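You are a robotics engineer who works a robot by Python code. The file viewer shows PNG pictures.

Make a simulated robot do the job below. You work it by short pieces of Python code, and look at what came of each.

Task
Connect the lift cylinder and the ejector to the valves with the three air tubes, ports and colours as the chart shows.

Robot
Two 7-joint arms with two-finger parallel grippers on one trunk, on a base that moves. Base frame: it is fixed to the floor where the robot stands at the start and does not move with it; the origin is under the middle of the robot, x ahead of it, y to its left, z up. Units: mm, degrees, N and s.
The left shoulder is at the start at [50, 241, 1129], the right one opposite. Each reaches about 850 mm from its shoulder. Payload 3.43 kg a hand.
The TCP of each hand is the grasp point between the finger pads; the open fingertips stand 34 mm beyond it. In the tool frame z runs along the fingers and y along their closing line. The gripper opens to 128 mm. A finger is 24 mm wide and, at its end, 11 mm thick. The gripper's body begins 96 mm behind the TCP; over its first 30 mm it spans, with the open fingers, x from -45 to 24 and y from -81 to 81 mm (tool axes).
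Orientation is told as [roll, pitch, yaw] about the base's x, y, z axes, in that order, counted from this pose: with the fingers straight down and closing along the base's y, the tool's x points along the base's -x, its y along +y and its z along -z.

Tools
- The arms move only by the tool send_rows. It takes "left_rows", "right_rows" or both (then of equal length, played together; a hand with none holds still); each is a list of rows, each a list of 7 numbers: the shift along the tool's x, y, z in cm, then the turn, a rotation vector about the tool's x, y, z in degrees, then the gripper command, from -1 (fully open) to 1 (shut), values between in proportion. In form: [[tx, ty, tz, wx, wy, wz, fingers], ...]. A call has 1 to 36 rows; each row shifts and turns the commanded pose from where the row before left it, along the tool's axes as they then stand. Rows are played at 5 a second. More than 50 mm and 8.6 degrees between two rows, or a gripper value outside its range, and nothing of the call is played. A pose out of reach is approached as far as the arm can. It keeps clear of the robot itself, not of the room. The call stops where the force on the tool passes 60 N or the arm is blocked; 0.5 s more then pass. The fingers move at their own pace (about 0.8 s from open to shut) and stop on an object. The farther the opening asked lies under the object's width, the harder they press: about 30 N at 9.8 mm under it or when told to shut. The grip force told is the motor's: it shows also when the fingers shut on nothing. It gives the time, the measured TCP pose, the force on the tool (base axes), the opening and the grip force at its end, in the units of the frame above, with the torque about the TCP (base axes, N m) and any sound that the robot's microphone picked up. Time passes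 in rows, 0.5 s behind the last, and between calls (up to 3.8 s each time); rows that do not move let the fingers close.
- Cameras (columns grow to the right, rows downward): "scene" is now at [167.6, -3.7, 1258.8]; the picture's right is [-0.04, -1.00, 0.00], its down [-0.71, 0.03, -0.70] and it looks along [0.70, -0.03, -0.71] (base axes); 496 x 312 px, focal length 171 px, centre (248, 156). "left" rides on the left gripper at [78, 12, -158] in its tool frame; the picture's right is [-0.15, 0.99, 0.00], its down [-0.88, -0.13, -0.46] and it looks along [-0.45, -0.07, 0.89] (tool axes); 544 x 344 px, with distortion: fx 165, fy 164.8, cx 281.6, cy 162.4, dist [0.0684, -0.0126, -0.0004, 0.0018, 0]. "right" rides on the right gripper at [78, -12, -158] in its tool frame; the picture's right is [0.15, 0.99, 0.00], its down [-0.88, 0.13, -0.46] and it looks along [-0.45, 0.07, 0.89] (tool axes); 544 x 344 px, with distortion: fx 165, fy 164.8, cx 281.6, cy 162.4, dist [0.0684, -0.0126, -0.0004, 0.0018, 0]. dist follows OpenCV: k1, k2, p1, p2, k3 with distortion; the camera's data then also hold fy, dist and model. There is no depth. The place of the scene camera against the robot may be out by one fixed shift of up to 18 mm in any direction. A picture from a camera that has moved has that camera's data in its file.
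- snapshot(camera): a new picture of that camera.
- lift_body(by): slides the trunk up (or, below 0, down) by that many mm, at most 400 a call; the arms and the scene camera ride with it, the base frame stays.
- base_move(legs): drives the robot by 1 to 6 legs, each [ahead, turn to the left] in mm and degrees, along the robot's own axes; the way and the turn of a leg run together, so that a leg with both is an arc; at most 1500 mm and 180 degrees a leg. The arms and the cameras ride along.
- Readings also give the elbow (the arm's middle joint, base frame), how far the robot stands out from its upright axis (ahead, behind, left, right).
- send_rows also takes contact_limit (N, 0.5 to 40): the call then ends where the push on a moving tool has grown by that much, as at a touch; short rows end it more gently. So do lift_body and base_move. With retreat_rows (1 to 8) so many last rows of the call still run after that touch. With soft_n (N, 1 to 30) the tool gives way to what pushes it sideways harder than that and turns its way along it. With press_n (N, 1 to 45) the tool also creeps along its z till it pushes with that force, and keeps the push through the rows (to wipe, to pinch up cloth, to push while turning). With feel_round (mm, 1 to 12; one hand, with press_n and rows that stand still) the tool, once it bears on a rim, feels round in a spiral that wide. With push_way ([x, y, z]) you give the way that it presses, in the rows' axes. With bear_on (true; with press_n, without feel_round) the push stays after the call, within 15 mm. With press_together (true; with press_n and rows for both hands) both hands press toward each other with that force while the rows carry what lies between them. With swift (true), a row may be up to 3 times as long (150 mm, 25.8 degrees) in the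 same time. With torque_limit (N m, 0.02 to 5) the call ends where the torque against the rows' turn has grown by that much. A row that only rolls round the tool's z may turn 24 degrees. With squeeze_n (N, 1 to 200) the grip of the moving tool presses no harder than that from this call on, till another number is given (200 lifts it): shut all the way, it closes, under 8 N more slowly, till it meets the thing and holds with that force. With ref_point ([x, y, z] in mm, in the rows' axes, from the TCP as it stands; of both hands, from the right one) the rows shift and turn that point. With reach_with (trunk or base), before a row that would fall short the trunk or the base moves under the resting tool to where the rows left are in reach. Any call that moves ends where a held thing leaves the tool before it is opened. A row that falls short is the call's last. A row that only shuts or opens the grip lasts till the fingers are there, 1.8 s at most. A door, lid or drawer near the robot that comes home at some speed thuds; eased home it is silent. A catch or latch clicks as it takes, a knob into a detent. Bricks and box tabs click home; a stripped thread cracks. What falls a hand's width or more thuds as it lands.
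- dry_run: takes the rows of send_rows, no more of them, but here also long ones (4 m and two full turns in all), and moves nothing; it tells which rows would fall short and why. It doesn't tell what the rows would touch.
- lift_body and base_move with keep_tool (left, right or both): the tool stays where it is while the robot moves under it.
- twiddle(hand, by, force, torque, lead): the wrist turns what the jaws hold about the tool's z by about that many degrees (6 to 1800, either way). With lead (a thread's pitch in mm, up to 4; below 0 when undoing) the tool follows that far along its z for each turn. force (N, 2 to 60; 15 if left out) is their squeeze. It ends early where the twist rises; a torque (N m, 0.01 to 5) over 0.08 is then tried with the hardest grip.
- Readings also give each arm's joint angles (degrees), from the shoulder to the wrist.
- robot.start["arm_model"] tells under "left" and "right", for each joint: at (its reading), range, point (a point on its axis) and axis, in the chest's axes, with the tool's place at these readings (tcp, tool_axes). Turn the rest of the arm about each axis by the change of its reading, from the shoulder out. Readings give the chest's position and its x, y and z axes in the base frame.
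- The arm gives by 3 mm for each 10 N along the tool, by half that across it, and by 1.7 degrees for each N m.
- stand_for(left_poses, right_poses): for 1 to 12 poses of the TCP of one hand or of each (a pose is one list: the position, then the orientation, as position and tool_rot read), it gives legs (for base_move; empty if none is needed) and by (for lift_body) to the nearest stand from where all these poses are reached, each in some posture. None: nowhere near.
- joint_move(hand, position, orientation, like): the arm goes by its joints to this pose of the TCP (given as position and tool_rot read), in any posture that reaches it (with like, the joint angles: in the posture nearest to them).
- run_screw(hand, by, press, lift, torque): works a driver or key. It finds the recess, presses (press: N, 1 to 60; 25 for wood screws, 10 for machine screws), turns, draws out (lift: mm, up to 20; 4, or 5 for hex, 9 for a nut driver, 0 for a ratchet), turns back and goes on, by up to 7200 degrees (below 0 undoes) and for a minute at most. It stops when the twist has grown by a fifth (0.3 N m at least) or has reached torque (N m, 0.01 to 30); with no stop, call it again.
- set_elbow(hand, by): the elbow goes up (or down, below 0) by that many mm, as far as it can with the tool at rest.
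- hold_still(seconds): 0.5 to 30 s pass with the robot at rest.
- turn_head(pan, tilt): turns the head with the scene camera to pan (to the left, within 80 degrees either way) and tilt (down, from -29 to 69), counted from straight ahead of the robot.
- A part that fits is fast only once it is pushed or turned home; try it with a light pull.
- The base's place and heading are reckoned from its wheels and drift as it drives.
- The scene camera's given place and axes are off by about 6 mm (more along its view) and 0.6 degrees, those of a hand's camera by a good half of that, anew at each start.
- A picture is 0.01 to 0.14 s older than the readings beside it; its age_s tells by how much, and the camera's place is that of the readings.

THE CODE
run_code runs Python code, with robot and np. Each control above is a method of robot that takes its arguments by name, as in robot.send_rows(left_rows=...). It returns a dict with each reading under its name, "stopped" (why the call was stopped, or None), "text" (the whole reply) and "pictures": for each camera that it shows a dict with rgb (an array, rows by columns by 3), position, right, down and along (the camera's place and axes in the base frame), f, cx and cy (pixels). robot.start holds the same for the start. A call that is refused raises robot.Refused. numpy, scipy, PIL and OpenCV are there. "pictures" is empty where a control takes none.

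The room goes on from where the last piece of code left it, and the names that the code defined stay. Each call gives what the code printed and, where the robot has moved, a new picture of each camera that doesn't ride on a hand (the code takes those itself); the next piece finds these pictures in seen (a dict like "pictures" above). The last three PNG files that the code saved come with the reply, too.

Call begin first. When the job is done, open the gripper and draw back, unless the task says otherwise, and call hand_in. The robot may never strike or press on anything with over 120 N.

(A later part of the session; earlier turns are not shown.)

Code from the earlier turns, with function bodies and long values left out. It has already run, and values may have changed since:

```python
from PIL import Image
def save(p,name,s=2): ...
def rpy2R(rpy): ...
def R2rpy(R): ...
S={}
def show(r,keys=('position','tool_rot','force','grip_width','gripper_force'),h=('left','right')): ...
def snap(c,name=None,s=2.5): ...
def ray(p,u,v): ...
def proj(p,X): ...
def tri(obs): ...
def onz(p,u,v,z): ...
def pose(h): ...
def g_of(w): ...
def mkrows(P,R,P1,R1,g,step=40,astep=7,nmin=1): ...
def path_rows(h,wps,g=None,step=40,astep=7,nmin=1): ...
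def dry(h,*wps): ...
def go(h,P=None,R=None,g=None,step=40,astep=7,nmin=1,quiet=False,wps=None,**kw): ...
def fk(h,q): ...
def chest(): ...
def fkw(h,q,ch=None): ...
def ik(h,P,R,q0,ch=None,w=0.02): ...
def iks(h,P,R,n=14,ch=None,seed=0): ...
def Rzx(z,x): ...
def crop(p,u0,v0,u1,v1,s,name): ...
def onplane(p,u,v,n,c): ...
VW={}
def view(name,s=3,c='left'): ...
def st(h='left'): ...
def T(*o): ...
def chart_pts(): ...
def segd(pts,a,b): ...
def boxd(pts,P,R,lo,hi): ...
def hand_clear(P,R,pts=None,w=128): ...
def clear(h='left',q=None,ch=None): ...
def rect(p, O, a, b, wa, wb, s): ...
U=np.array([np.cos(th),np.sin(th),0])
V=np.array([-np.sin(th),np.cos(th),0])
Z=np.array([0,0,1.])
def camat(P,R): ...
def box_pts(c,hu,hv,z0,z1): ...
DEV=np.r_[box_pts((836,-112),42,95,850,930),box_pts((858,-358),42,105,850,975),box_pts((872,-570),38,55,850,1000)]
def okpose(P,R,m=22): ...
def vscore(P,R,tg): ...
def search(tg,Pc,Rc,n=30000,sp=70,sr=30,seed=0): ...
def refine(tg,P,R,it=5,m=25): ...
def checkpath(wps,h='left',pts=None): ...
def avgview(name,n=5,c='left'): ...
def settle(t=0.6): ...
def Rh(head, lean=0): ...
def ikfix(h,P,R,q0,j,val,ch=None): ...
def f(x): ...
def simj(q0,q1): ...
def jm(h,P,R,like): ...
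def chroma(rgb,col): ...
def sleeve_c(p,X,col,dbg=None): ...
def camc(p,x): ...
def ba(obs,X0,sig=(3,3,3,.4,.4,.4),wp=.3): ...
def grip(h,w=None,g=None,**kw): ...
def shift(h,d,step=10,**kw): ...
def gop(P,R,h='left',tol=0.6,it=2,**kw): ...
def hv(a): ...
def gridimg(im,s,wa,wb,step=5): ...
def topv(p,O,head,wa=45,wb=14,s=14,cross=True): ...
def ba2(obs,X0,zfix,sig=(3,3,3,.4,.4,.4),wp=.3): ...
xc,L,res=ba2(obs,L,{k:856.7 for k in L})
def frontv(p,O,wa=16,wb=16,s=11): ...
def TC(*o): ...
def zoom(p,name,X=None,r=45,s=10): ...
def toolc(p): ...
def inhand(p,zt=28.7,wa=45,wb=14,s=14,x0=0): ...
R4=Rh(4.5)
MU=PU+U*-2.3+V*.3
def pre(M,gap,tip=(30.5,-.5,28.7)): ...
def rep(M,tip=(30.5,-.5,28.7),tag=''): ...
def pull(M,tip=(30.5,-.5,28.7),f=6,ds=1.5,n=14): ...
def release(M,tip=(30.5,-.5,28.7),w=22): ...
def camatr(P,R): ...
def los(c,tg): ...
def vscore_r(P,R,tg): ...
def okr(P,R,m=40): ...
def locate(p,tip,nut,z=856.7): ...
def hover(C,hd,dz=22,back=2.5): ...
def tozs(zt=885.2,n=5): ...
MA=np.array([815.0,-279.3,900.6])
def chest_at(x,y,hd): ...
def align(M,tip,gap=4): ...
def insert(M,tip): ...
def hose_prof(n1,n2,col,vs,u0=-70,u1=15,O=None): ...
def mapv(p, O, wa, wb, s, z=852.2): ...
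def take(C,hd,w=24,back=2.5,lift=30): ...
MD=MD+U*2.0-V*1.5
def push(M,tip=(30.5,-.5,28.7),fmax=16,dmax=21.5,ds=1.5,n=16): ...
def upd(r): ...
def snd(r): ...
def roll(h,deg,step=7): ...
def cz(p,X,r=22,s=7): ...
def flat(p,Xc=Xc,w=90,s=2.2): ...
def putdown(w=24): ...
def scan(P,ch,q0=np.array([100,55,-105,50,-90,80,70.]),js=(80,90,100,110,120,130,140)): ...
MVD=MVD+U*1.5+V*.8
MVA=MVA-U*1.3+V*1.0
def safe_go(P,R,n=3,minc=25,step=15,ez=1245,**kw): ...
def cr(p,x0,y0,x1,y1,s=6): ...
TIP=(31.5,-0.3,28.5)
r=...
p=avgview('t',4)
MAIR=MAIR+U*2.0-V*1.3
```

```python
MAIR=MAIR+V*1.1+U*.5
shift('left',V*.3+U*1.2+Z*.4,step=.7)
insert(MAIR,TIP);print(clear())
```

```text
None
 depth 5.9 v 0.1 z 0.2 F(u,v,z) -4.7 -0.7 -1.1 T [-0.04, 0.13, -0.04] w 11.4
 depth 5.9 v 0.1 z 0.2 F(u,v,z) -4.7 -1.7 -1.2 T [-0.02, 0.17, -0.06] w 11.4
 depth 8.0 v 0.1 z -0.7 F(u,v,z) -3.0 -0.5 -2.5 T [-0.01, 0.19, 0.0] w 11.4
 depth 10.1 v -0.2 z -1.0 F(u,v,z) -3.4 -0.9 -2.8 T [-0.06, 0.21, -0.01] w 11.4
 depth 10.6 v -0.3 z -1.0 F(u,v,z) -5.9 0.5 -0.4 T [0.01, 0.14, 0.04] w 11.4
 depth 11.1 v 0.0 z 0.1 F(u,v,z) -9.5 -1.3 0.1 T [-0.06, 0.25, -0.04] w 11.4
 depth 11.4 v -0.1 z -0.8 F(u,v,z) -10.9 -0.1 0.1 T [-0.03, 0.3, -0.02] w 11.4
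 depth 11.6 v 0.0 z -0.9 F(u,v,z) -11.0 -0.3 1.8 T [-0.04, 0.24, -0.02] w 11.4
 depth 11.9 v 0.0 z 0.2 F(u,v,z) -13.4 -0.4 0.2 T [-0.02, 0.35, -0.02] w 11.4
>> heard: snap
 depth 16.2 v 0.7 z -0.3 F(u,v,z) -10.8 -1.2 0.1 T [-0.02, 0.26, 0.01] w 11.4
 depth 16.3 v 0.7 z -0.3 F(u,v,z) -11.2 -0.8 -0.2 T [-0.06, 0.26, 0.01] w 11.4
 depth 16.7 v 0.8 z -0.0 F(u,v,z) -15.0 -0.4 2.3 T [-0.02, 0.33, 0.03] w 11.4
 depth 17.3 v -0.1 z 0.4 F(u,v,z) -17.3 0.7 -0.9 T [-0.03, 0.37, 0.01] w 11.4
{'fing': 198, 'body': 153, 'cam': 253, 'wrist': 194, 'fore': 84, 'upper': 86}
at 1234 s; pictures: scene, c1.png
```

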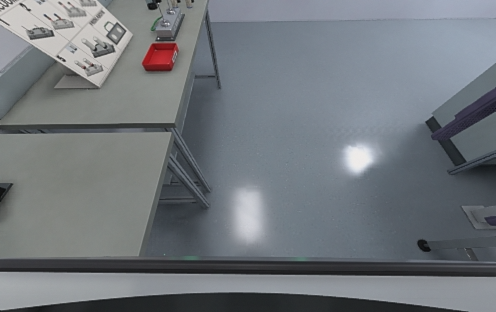

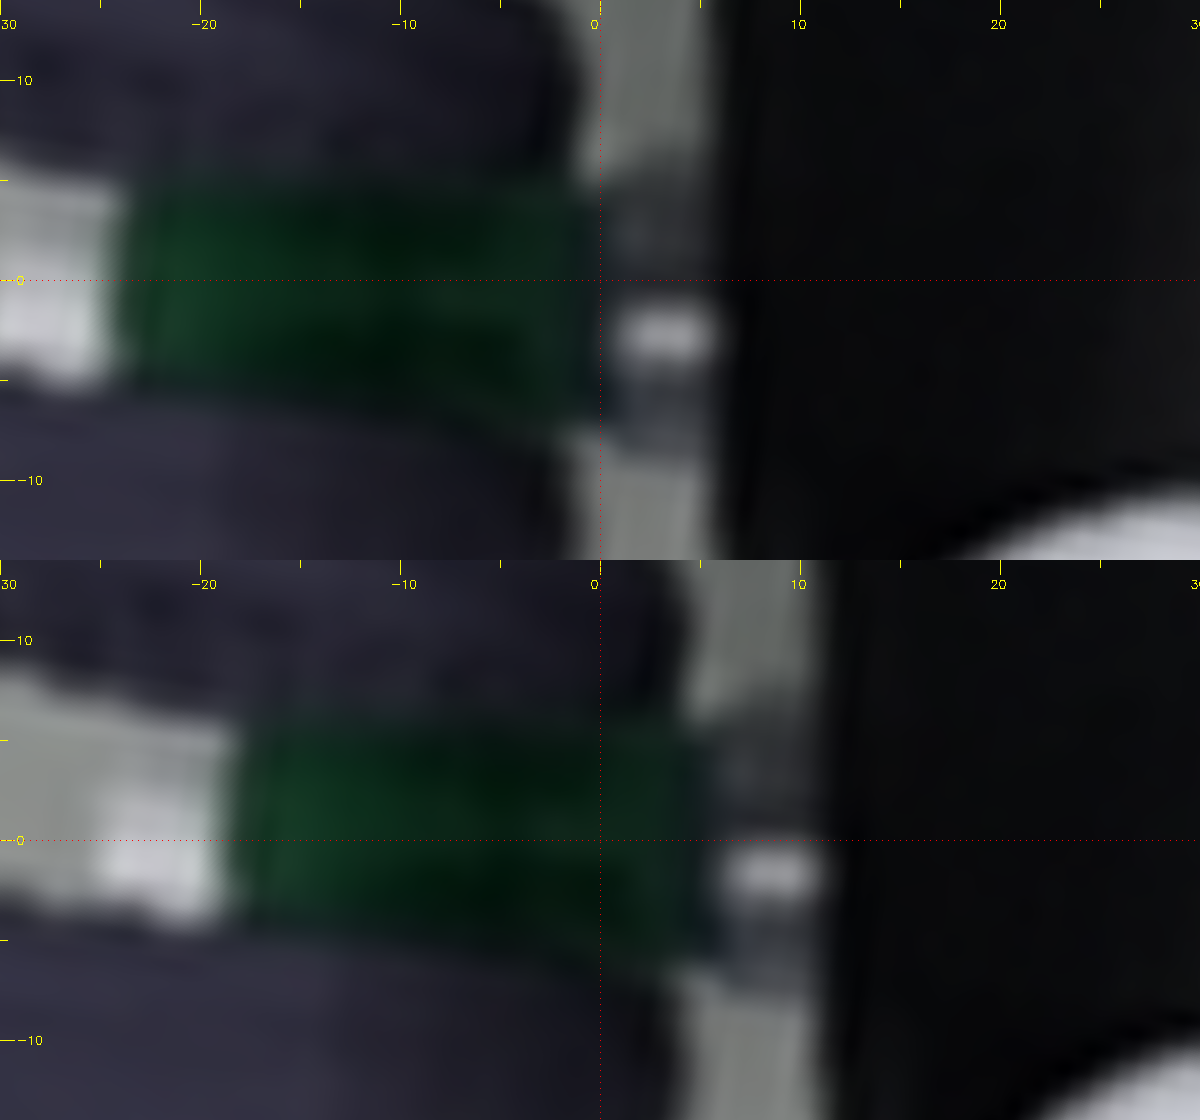

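```python
shift('left',-U*5,step=1)
d,F=pull(MAIR,TIP,f=6,ds=1.5)
if d>13.5:
    release(MAIR,TIP)
    ok=safe_go([795,-558,990.],R4,n=1,contact_limit=8);settle(.6)
    p=avgview('t',4);Image.fromarray(topv(p,MAIR,4.5,wa=45,wb=14,s=12)).save('c2.png')
print(clear());st();p=view('c1')
```

```text
pull depth 16.4 v 0.7 z -0.0 F(u,v,z) -6.8 0.6 -0.8 T [0.0, 0.19, 0.03] w 11.4
pull depth 16.6 v 0.5 z -0.3 F(u,v,z) -5.3 0.0 -1.1 T [0.02, 0.16, -0.01] w 11.4
pull depth 16.5 v 0.4 z -0.5 F(u,v,z) -3.2 -1.4 -0.8 T [-0.04, 0.09, -0.03] w 11.4
pull depth 16.2 v 0.4 z -0.1 F(u,v,z) 2.8 -0.8 -2.9 T [0.03, -0.01, 0.02] w 11.4
pull depth 16.7 v 1.1 z -0.9 F(u,v,z) 6.2 0.0 -2.2 T [-0.03, -0.07, -0.02] w 11.4
 depth 16.6 v 1.1 z -0.9 F(u,v,z) 6.6 -1.2 -3.4 T [-0.03, -0.1, -0.03] w 11.4
eased depth 16.1 v 0.3 z -0.5 F(u,v,z) -3.3 0.5 -0.4 T [0.0, 0.08, 0.04] w 11.4
left position=[828.9, -557.5, 927.7] tool_rot=[0.0, 0.1, -175.5] force=[-0.1, -0.2, 0.2] grip_width=22.1 gripper_force=0.1
None
None
left position=[826.1, -556.7, 974.0] tool_rot=[0.0, 0.1, -175.5] force=[0.4, 0.2, -0.3] grip_width=22.1 gripper_force=0.1
[793.6, -557.5, 988.6] {'fing': 153, 'body': 128, 'cam': 227, 'wrist': 174, 'fore': 101, 'upper': 99} elb 1297.7
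{'fing': 153, 'body': 128, 'cam': 228, 'wrist': 175, 'fore': 101, 'upper': 99}
q [56.0, 116.1, -71.4, 101.5, -78.1, 75.2, 76.6] elbow [686.9, -289.8, 1298.2] chest z 1226.3
at 1251 s; pictures: scene, c2.png, c1.png
```

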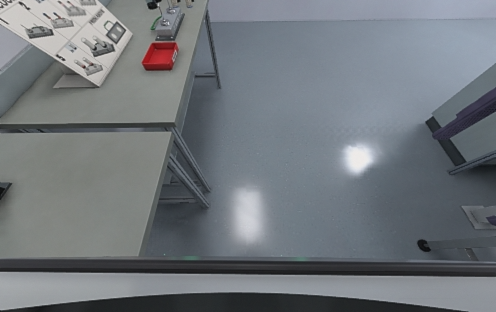

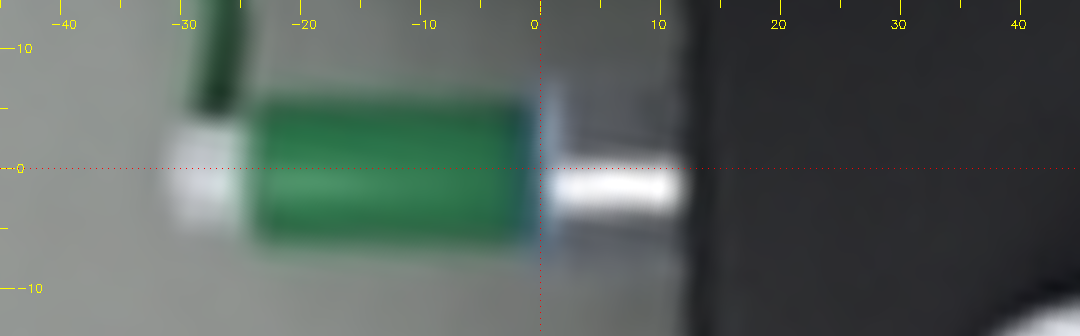

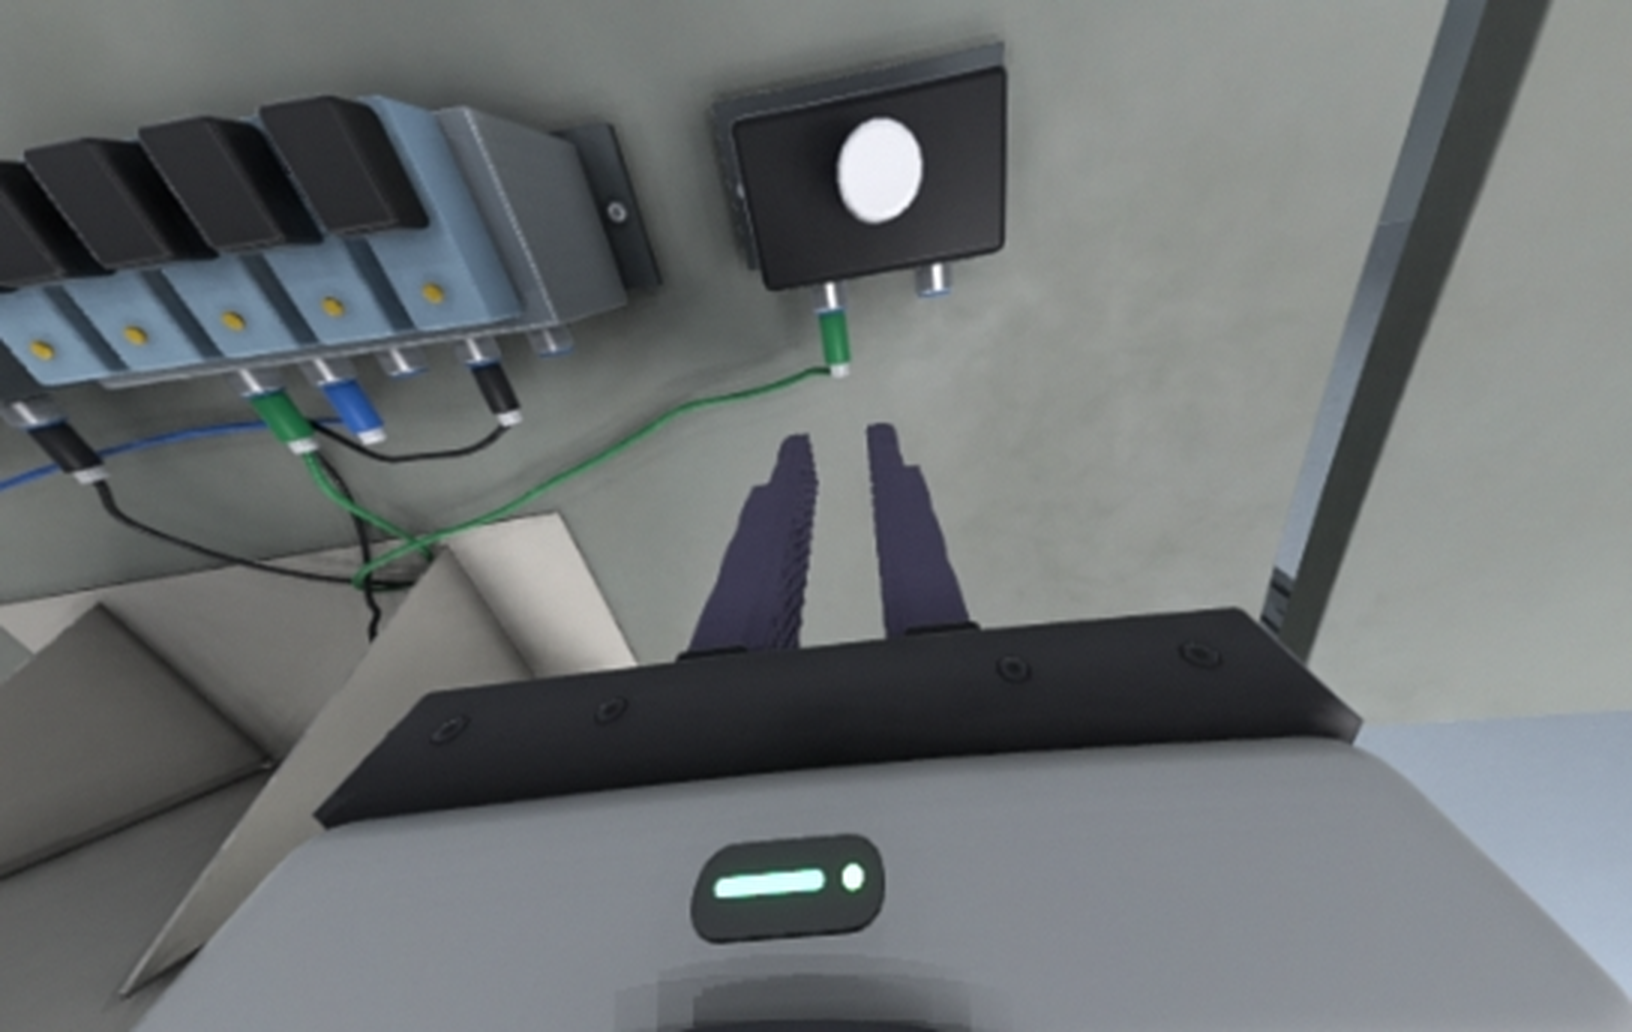

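```python
ims=[]
def ck(Ms,name):
    settle(.6);p=avgview(name,4)
    for M in Ms: ims.append(topv(p,M,4.5,wa=36,wb=11,s=10))
    print(S['robot x, y, heading'],S['left_position'],clear());return p
r=upd(robot.base_move(legs=[[-165,0]],contact_limit=6));print(r['stopped']);p=ck([MVD],'f1')
if not r['stopped']:
    r=upd(robot.base_move(legs=[[-125,0]],contact_limit=6));print(r['stopped']);p=ck([MVD+V*72,MVA],'f2');save(p,'c2.png',3)
Image.fromarray(np.vstack(ims)).save('c1.png')
```

```text
None
[149.6, -206.5, -85.5] [782.1, -391.8, 989.7] {'fing': 79, 'body': 58, 'cam': 136, 'wrist': 62, 'fore': 89, 'upper': 98}
None
[144.9, -77.2, -85.8] [773.2, -266.4, 990.1] {'fing': 69, 'body': 54, 'cam': 135, 'wrist': 58, 'fore': 91, 'upper': 97}
at 1259 s; pictures: scene, c2.png, c1.png
```

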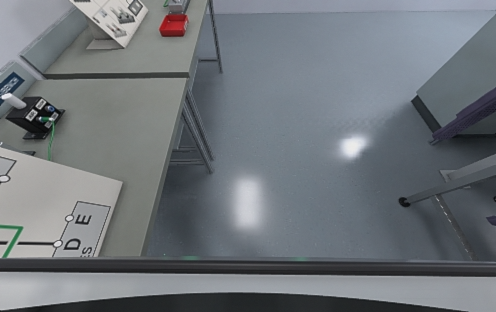

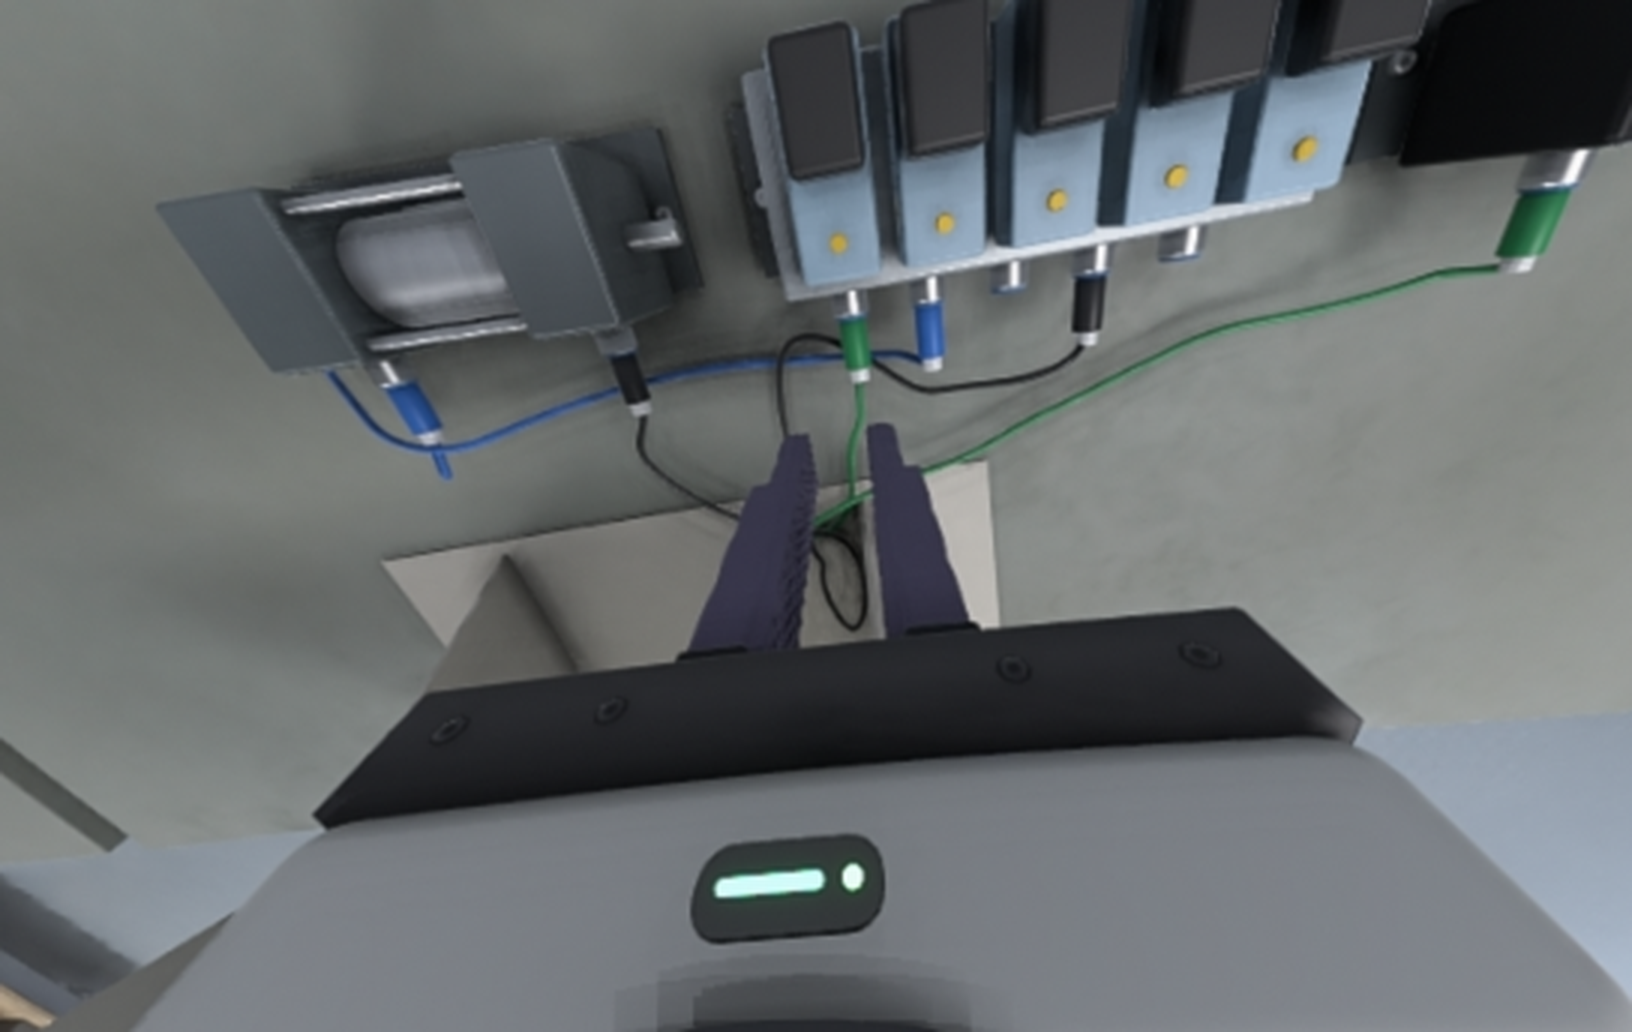

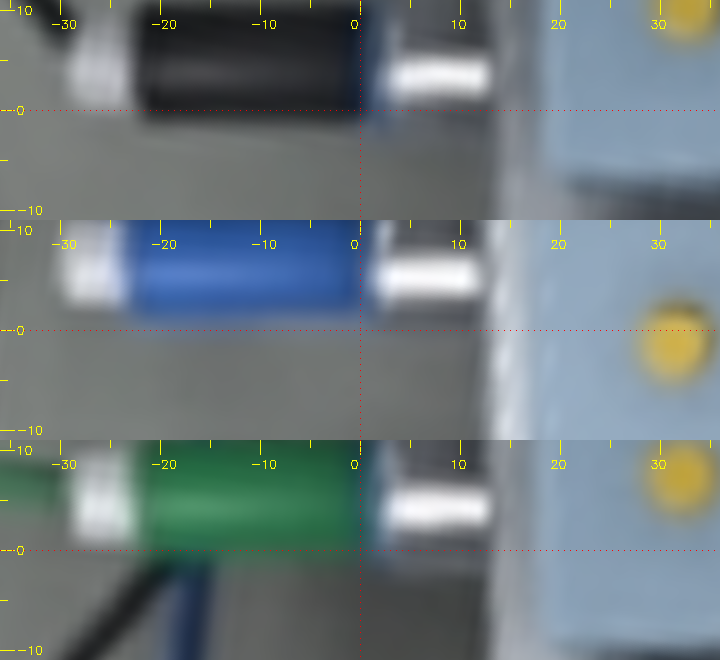

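```python
q=camc(VW['f2'],xc)
A_=onz(q,853/3,318/3,900.6);c1=onz(q,384/3,562/3,853);c2=onz(q,987/3,461/3,853);print(A_,c1,c2,c1-A_,c2-A_)
print('earlier', np.array([669,53])-MA[:2],np.array([717,-359])-MA[:2])
ims=[]
ok=safe_go([765,-165,990.],R4,n=3,contact_limit=6)
p=ck([MD+V*5],'f3');save(p,'c2.png',3)
if ok:
    r=upd(robot.base_move(legs=[[-110,0]],contact_limit=6));print(r['stopped']);p=ck([MU+V*6],'f4');save(p,'c3.png',3)
Image.fromarray(np.vstack(ims)).save('c1.png');st()
```

```text
[ 816.7 -274.1  900.6] [666.2  55.  853. ] [ 717.7 -354.3  853. ] [-150.5  329.1  -47.6] [-99.  -80.2 -47.6]
earlier [-146.   332.3] [-98.  -79.7]
[769.0, -233.1, 989.8] {'fing': 69, 'body': 54, 'cam': 135, 'wrist': 59, 'fore': 91, 'upper': 109} elb 1309.5
[767.8, -198.8, 989.5] {'fing': 70, 'body': 55, 'cam': 138, 'wrist': 60, 'fore': 92, 'upper': 121} elb 1322.3
[765.5, -164.4, 990.4] {'fing': 78, 'body': 63, 'cam': 140, 'wrist': 64, 'fore': 94, 'upper': 130} elb 1327.6
[144.9, -77.2, -85.8] [765.6, -164.6, 990.2] {'fing': 78, 'body': 63, 'cam': 140, 'wrist': 63, 'fore': 94, 'upper': 130}
None
[129.7, 35.1, -85.4] [757.9, -48.6, 990.4] {'fing': 79, 'body': 63, 'cam': 144, 'wrist': 67, 'fore': 96, 'upper': 146}
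q [59.5, 133.0, -82.4, 109.7, -75.1, 69.2, 65.7] elbow [603.6, 186.6, 1330.3] chest z 1226.5
at 1269 s; pictures: scene, c2.png, c3.png, c1.png
```

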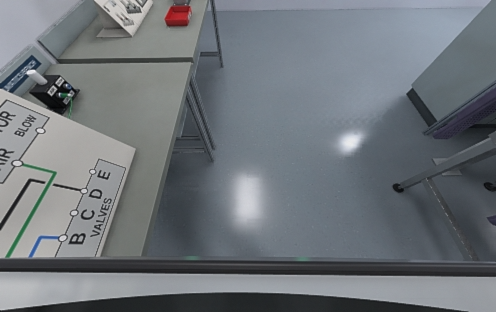

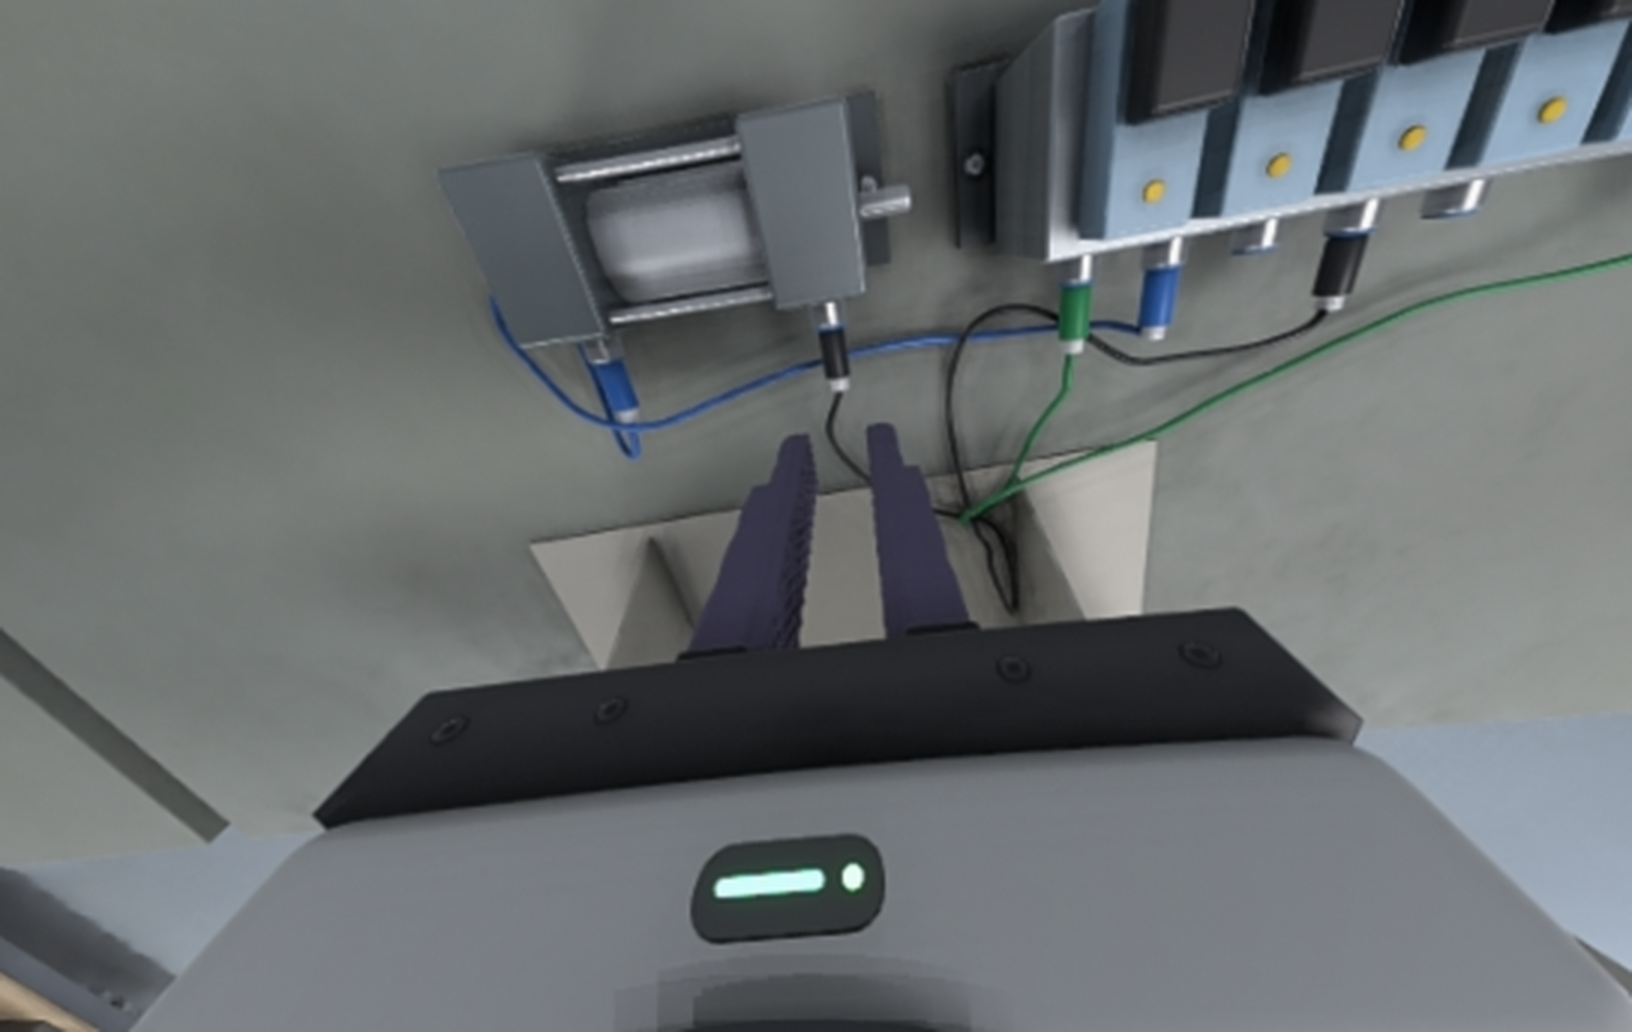

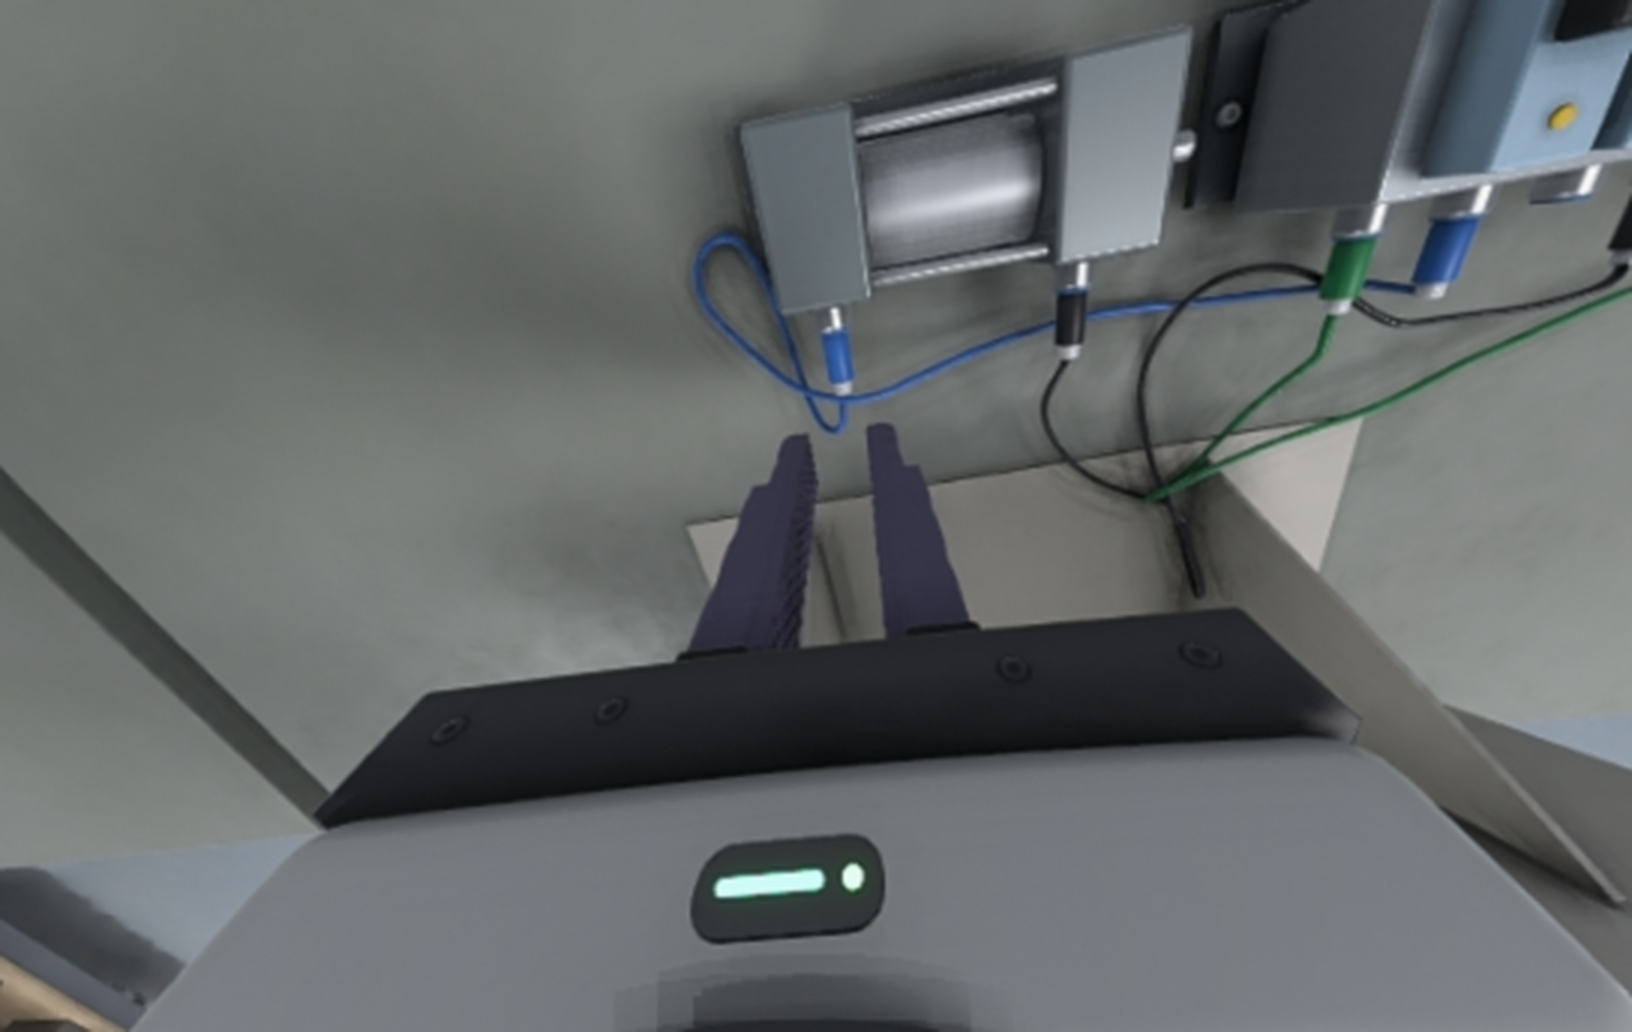

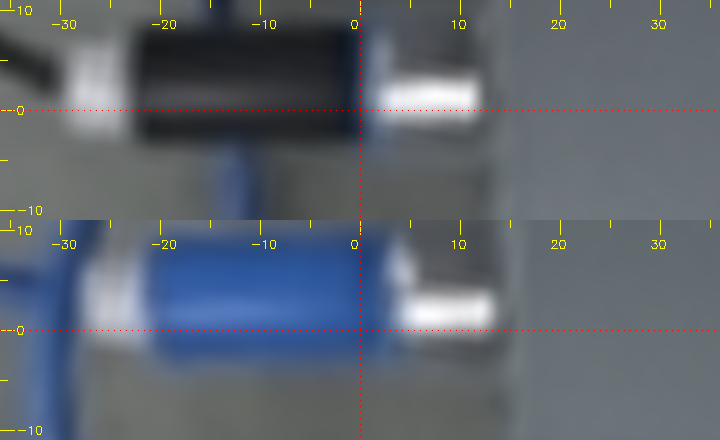

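```python
r=upd(robot.base_move(legs=[[0,20]],keep_tool='left'));print(r['stopped'],S['robot x, y, heading']);settle(.6);st();print(clear())
ok=safe_go([750,170,1000.],R4,n=5,contact_limit=8);st()
if ok:
    r=upd(robot.base_move(legs=[[0,35]],keep_tool='left'));print(r['stopped'],S['robot x, y, heading']);settle(.6);st();print(clear())
    w=[(np.array([680,290,1060.]),R4),(np.array([520,330,1100.]),R4)]
    checkpath(w);print(dry('left',*w))
```

```text
None [129.8, 32.7, -65.7]
q [52.4, 98.6, -56.7, 103.7, -85.8, 84.9, 77.2] elbow [647.2, 231.5, 1252.8] chest z 1224.4
{'fing': 79, 'body': 63, 'cam': 145, 'wrist': 67, 'fore': 83, 'upper': 129}
[755.5, -4.9, 992.0] {'fing': 80, 'body': 65, 'cam': 146, 'wrist': 69, 'fore': 92, 'upper': 158} elb 1276.8
[756.7, 39.8, 993.9] {'fing': 85, 'body': 69, 'cam': 151, 'wrist': 75, 'fore': 100, 'upper': 179} elb 1301.5
[753.3, 83.5, 995.7] {'fing': 89, 'body': 73, 'cam': 152, 'wrist': 78, 'fore': 109, 'upper': 195} elb 1320.2
[752.3, 126.9, 999.2] {'fing': 111, 'body': 78, 'cam': 158, 'wrist': 95, 'fore': 124, 'upper': 204} elb 1328.1
[750.4, 171.4, 999.6] {'fing': 122, 'body': 86, 'cam': 174, 'wrist': 123, 'fore': 148, 'upper': 210} elb 1333.3
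q [58.2, 133.5, -80.6, 109.0, -73.6, 69.8, 44.2] elbow [520.8, 338.5, 1333.3] chest z 1225.5
None [136.2, 32.7, -30.4]
q [61.5, 65.4, -50.2, 91.4, -101.5, 103.8, 55.5] elbow [552.2, 384.4, 1169.9] chest z 1225.7
{'fing': 122, 'body': 86, 'cam': 174, 'wrist': 122, 'fore': 147, 'upper': 266}
{'fing': 118, 'body': 88, 'cam': 178, 'wrist': 135, 'fore': 163, 'upper': 282, 'dev_fing': 148, 'dev_body': 223, 'dev_cam': 286, 'dev_wrist': 280, 'elbowz': 1180, 'ikok': 0} [ 70.7 127.  -53.2 134.5 -66.9  96.5  47.4]
every row is in reach
None
at 1290 s; pictures: scene
```

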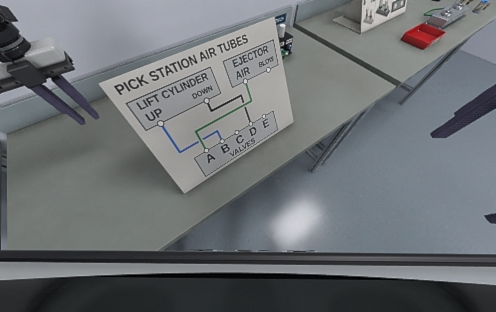

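```python
r=go('left',wps=w,step=20,contact_limit=10);grip('left',g=-1.);settle(1.5);st();show(S);print(clear())
r=upd(robot.turn_head(pan=10,tilt=38));p=snap('scene','c1.png',3);p=view('c2')
```

```text
left position=[517.5, 327.8, 1100.1] tool_rot=[-0.2, -0.1, -175.4] force=[0.0, -0.4, -0.3] grip_width=22.1 gripper_force=0.1
left position=[517.5, 327.8, 1100.2] tool_rot=[-0.2, -0.1, -175.4] force=[-0.9, -0.5, -0.8] grip_width=127.9 gripper_force=0.0
q [67.4, 128.4, -51.3, 134.8, -65.7, 94.5, 47.0] elbow [284.9, 513.6, 1303.3] chest z 1224.6
left position=[517.5, 327.7, 1100.2] tool_rot=[-0.2, -0.1, -175.4] force=[0.1, 0.3, -0.1] grip_width=127.9 gripper_force=0.1
right position=[192.5, -384.0, 1104.0] tool_rot=[-0.3, 0.5, -120.3] force=[0.4, 0.6, 0.6] grip_width=127.5 gripper_force=0.0
{'fing': 209, 'body': 220, 'cam': 271, 'wrist': 279, 'fore': 311, 'upper': 315}
at 1308 s; pictures: scene, c1.png, c2.png
```

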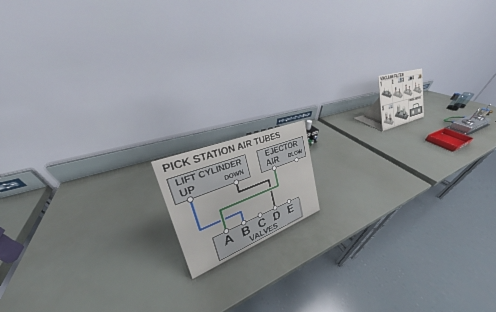

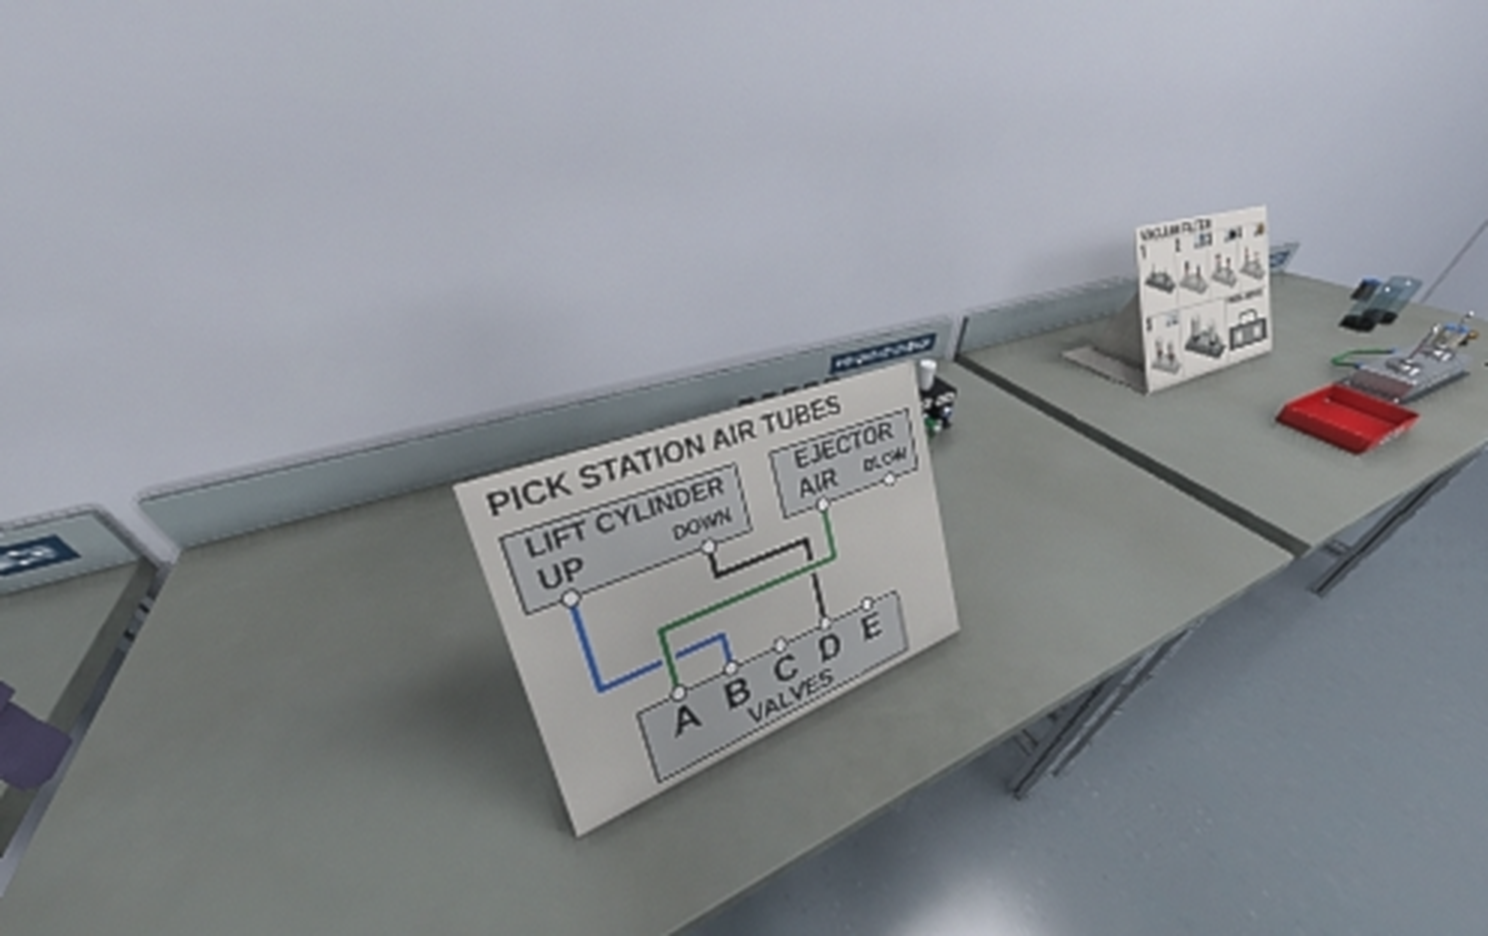

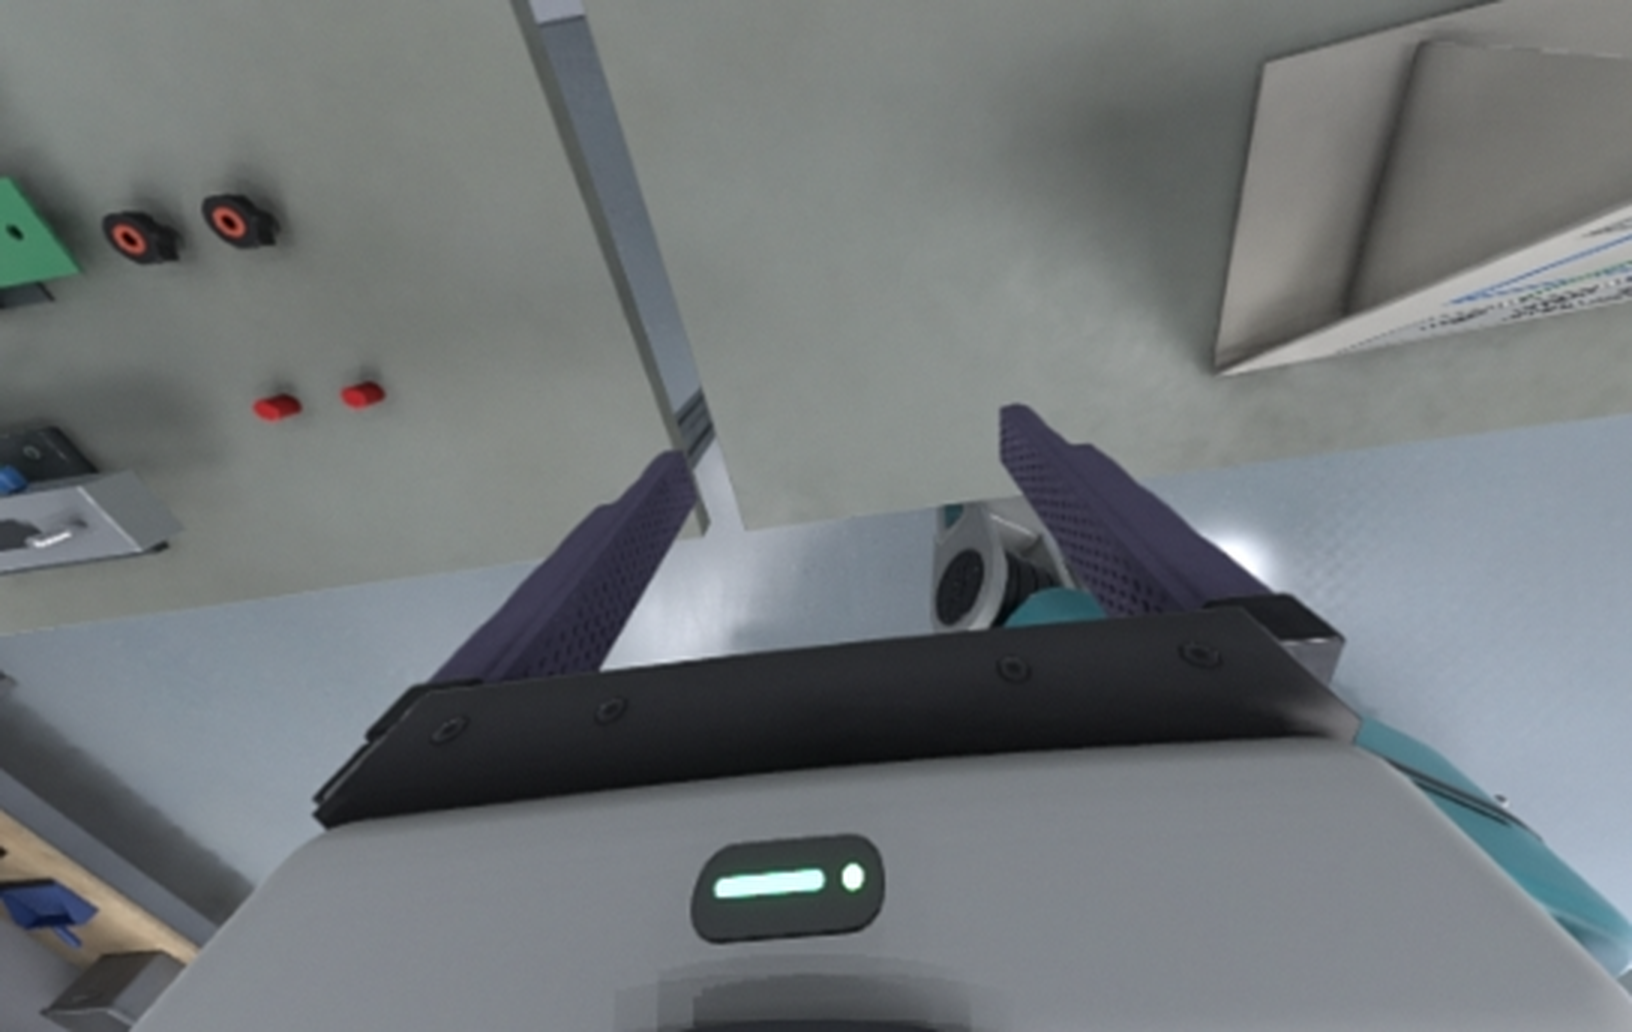

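Request:
hand_in()

```text
Handed in.
```

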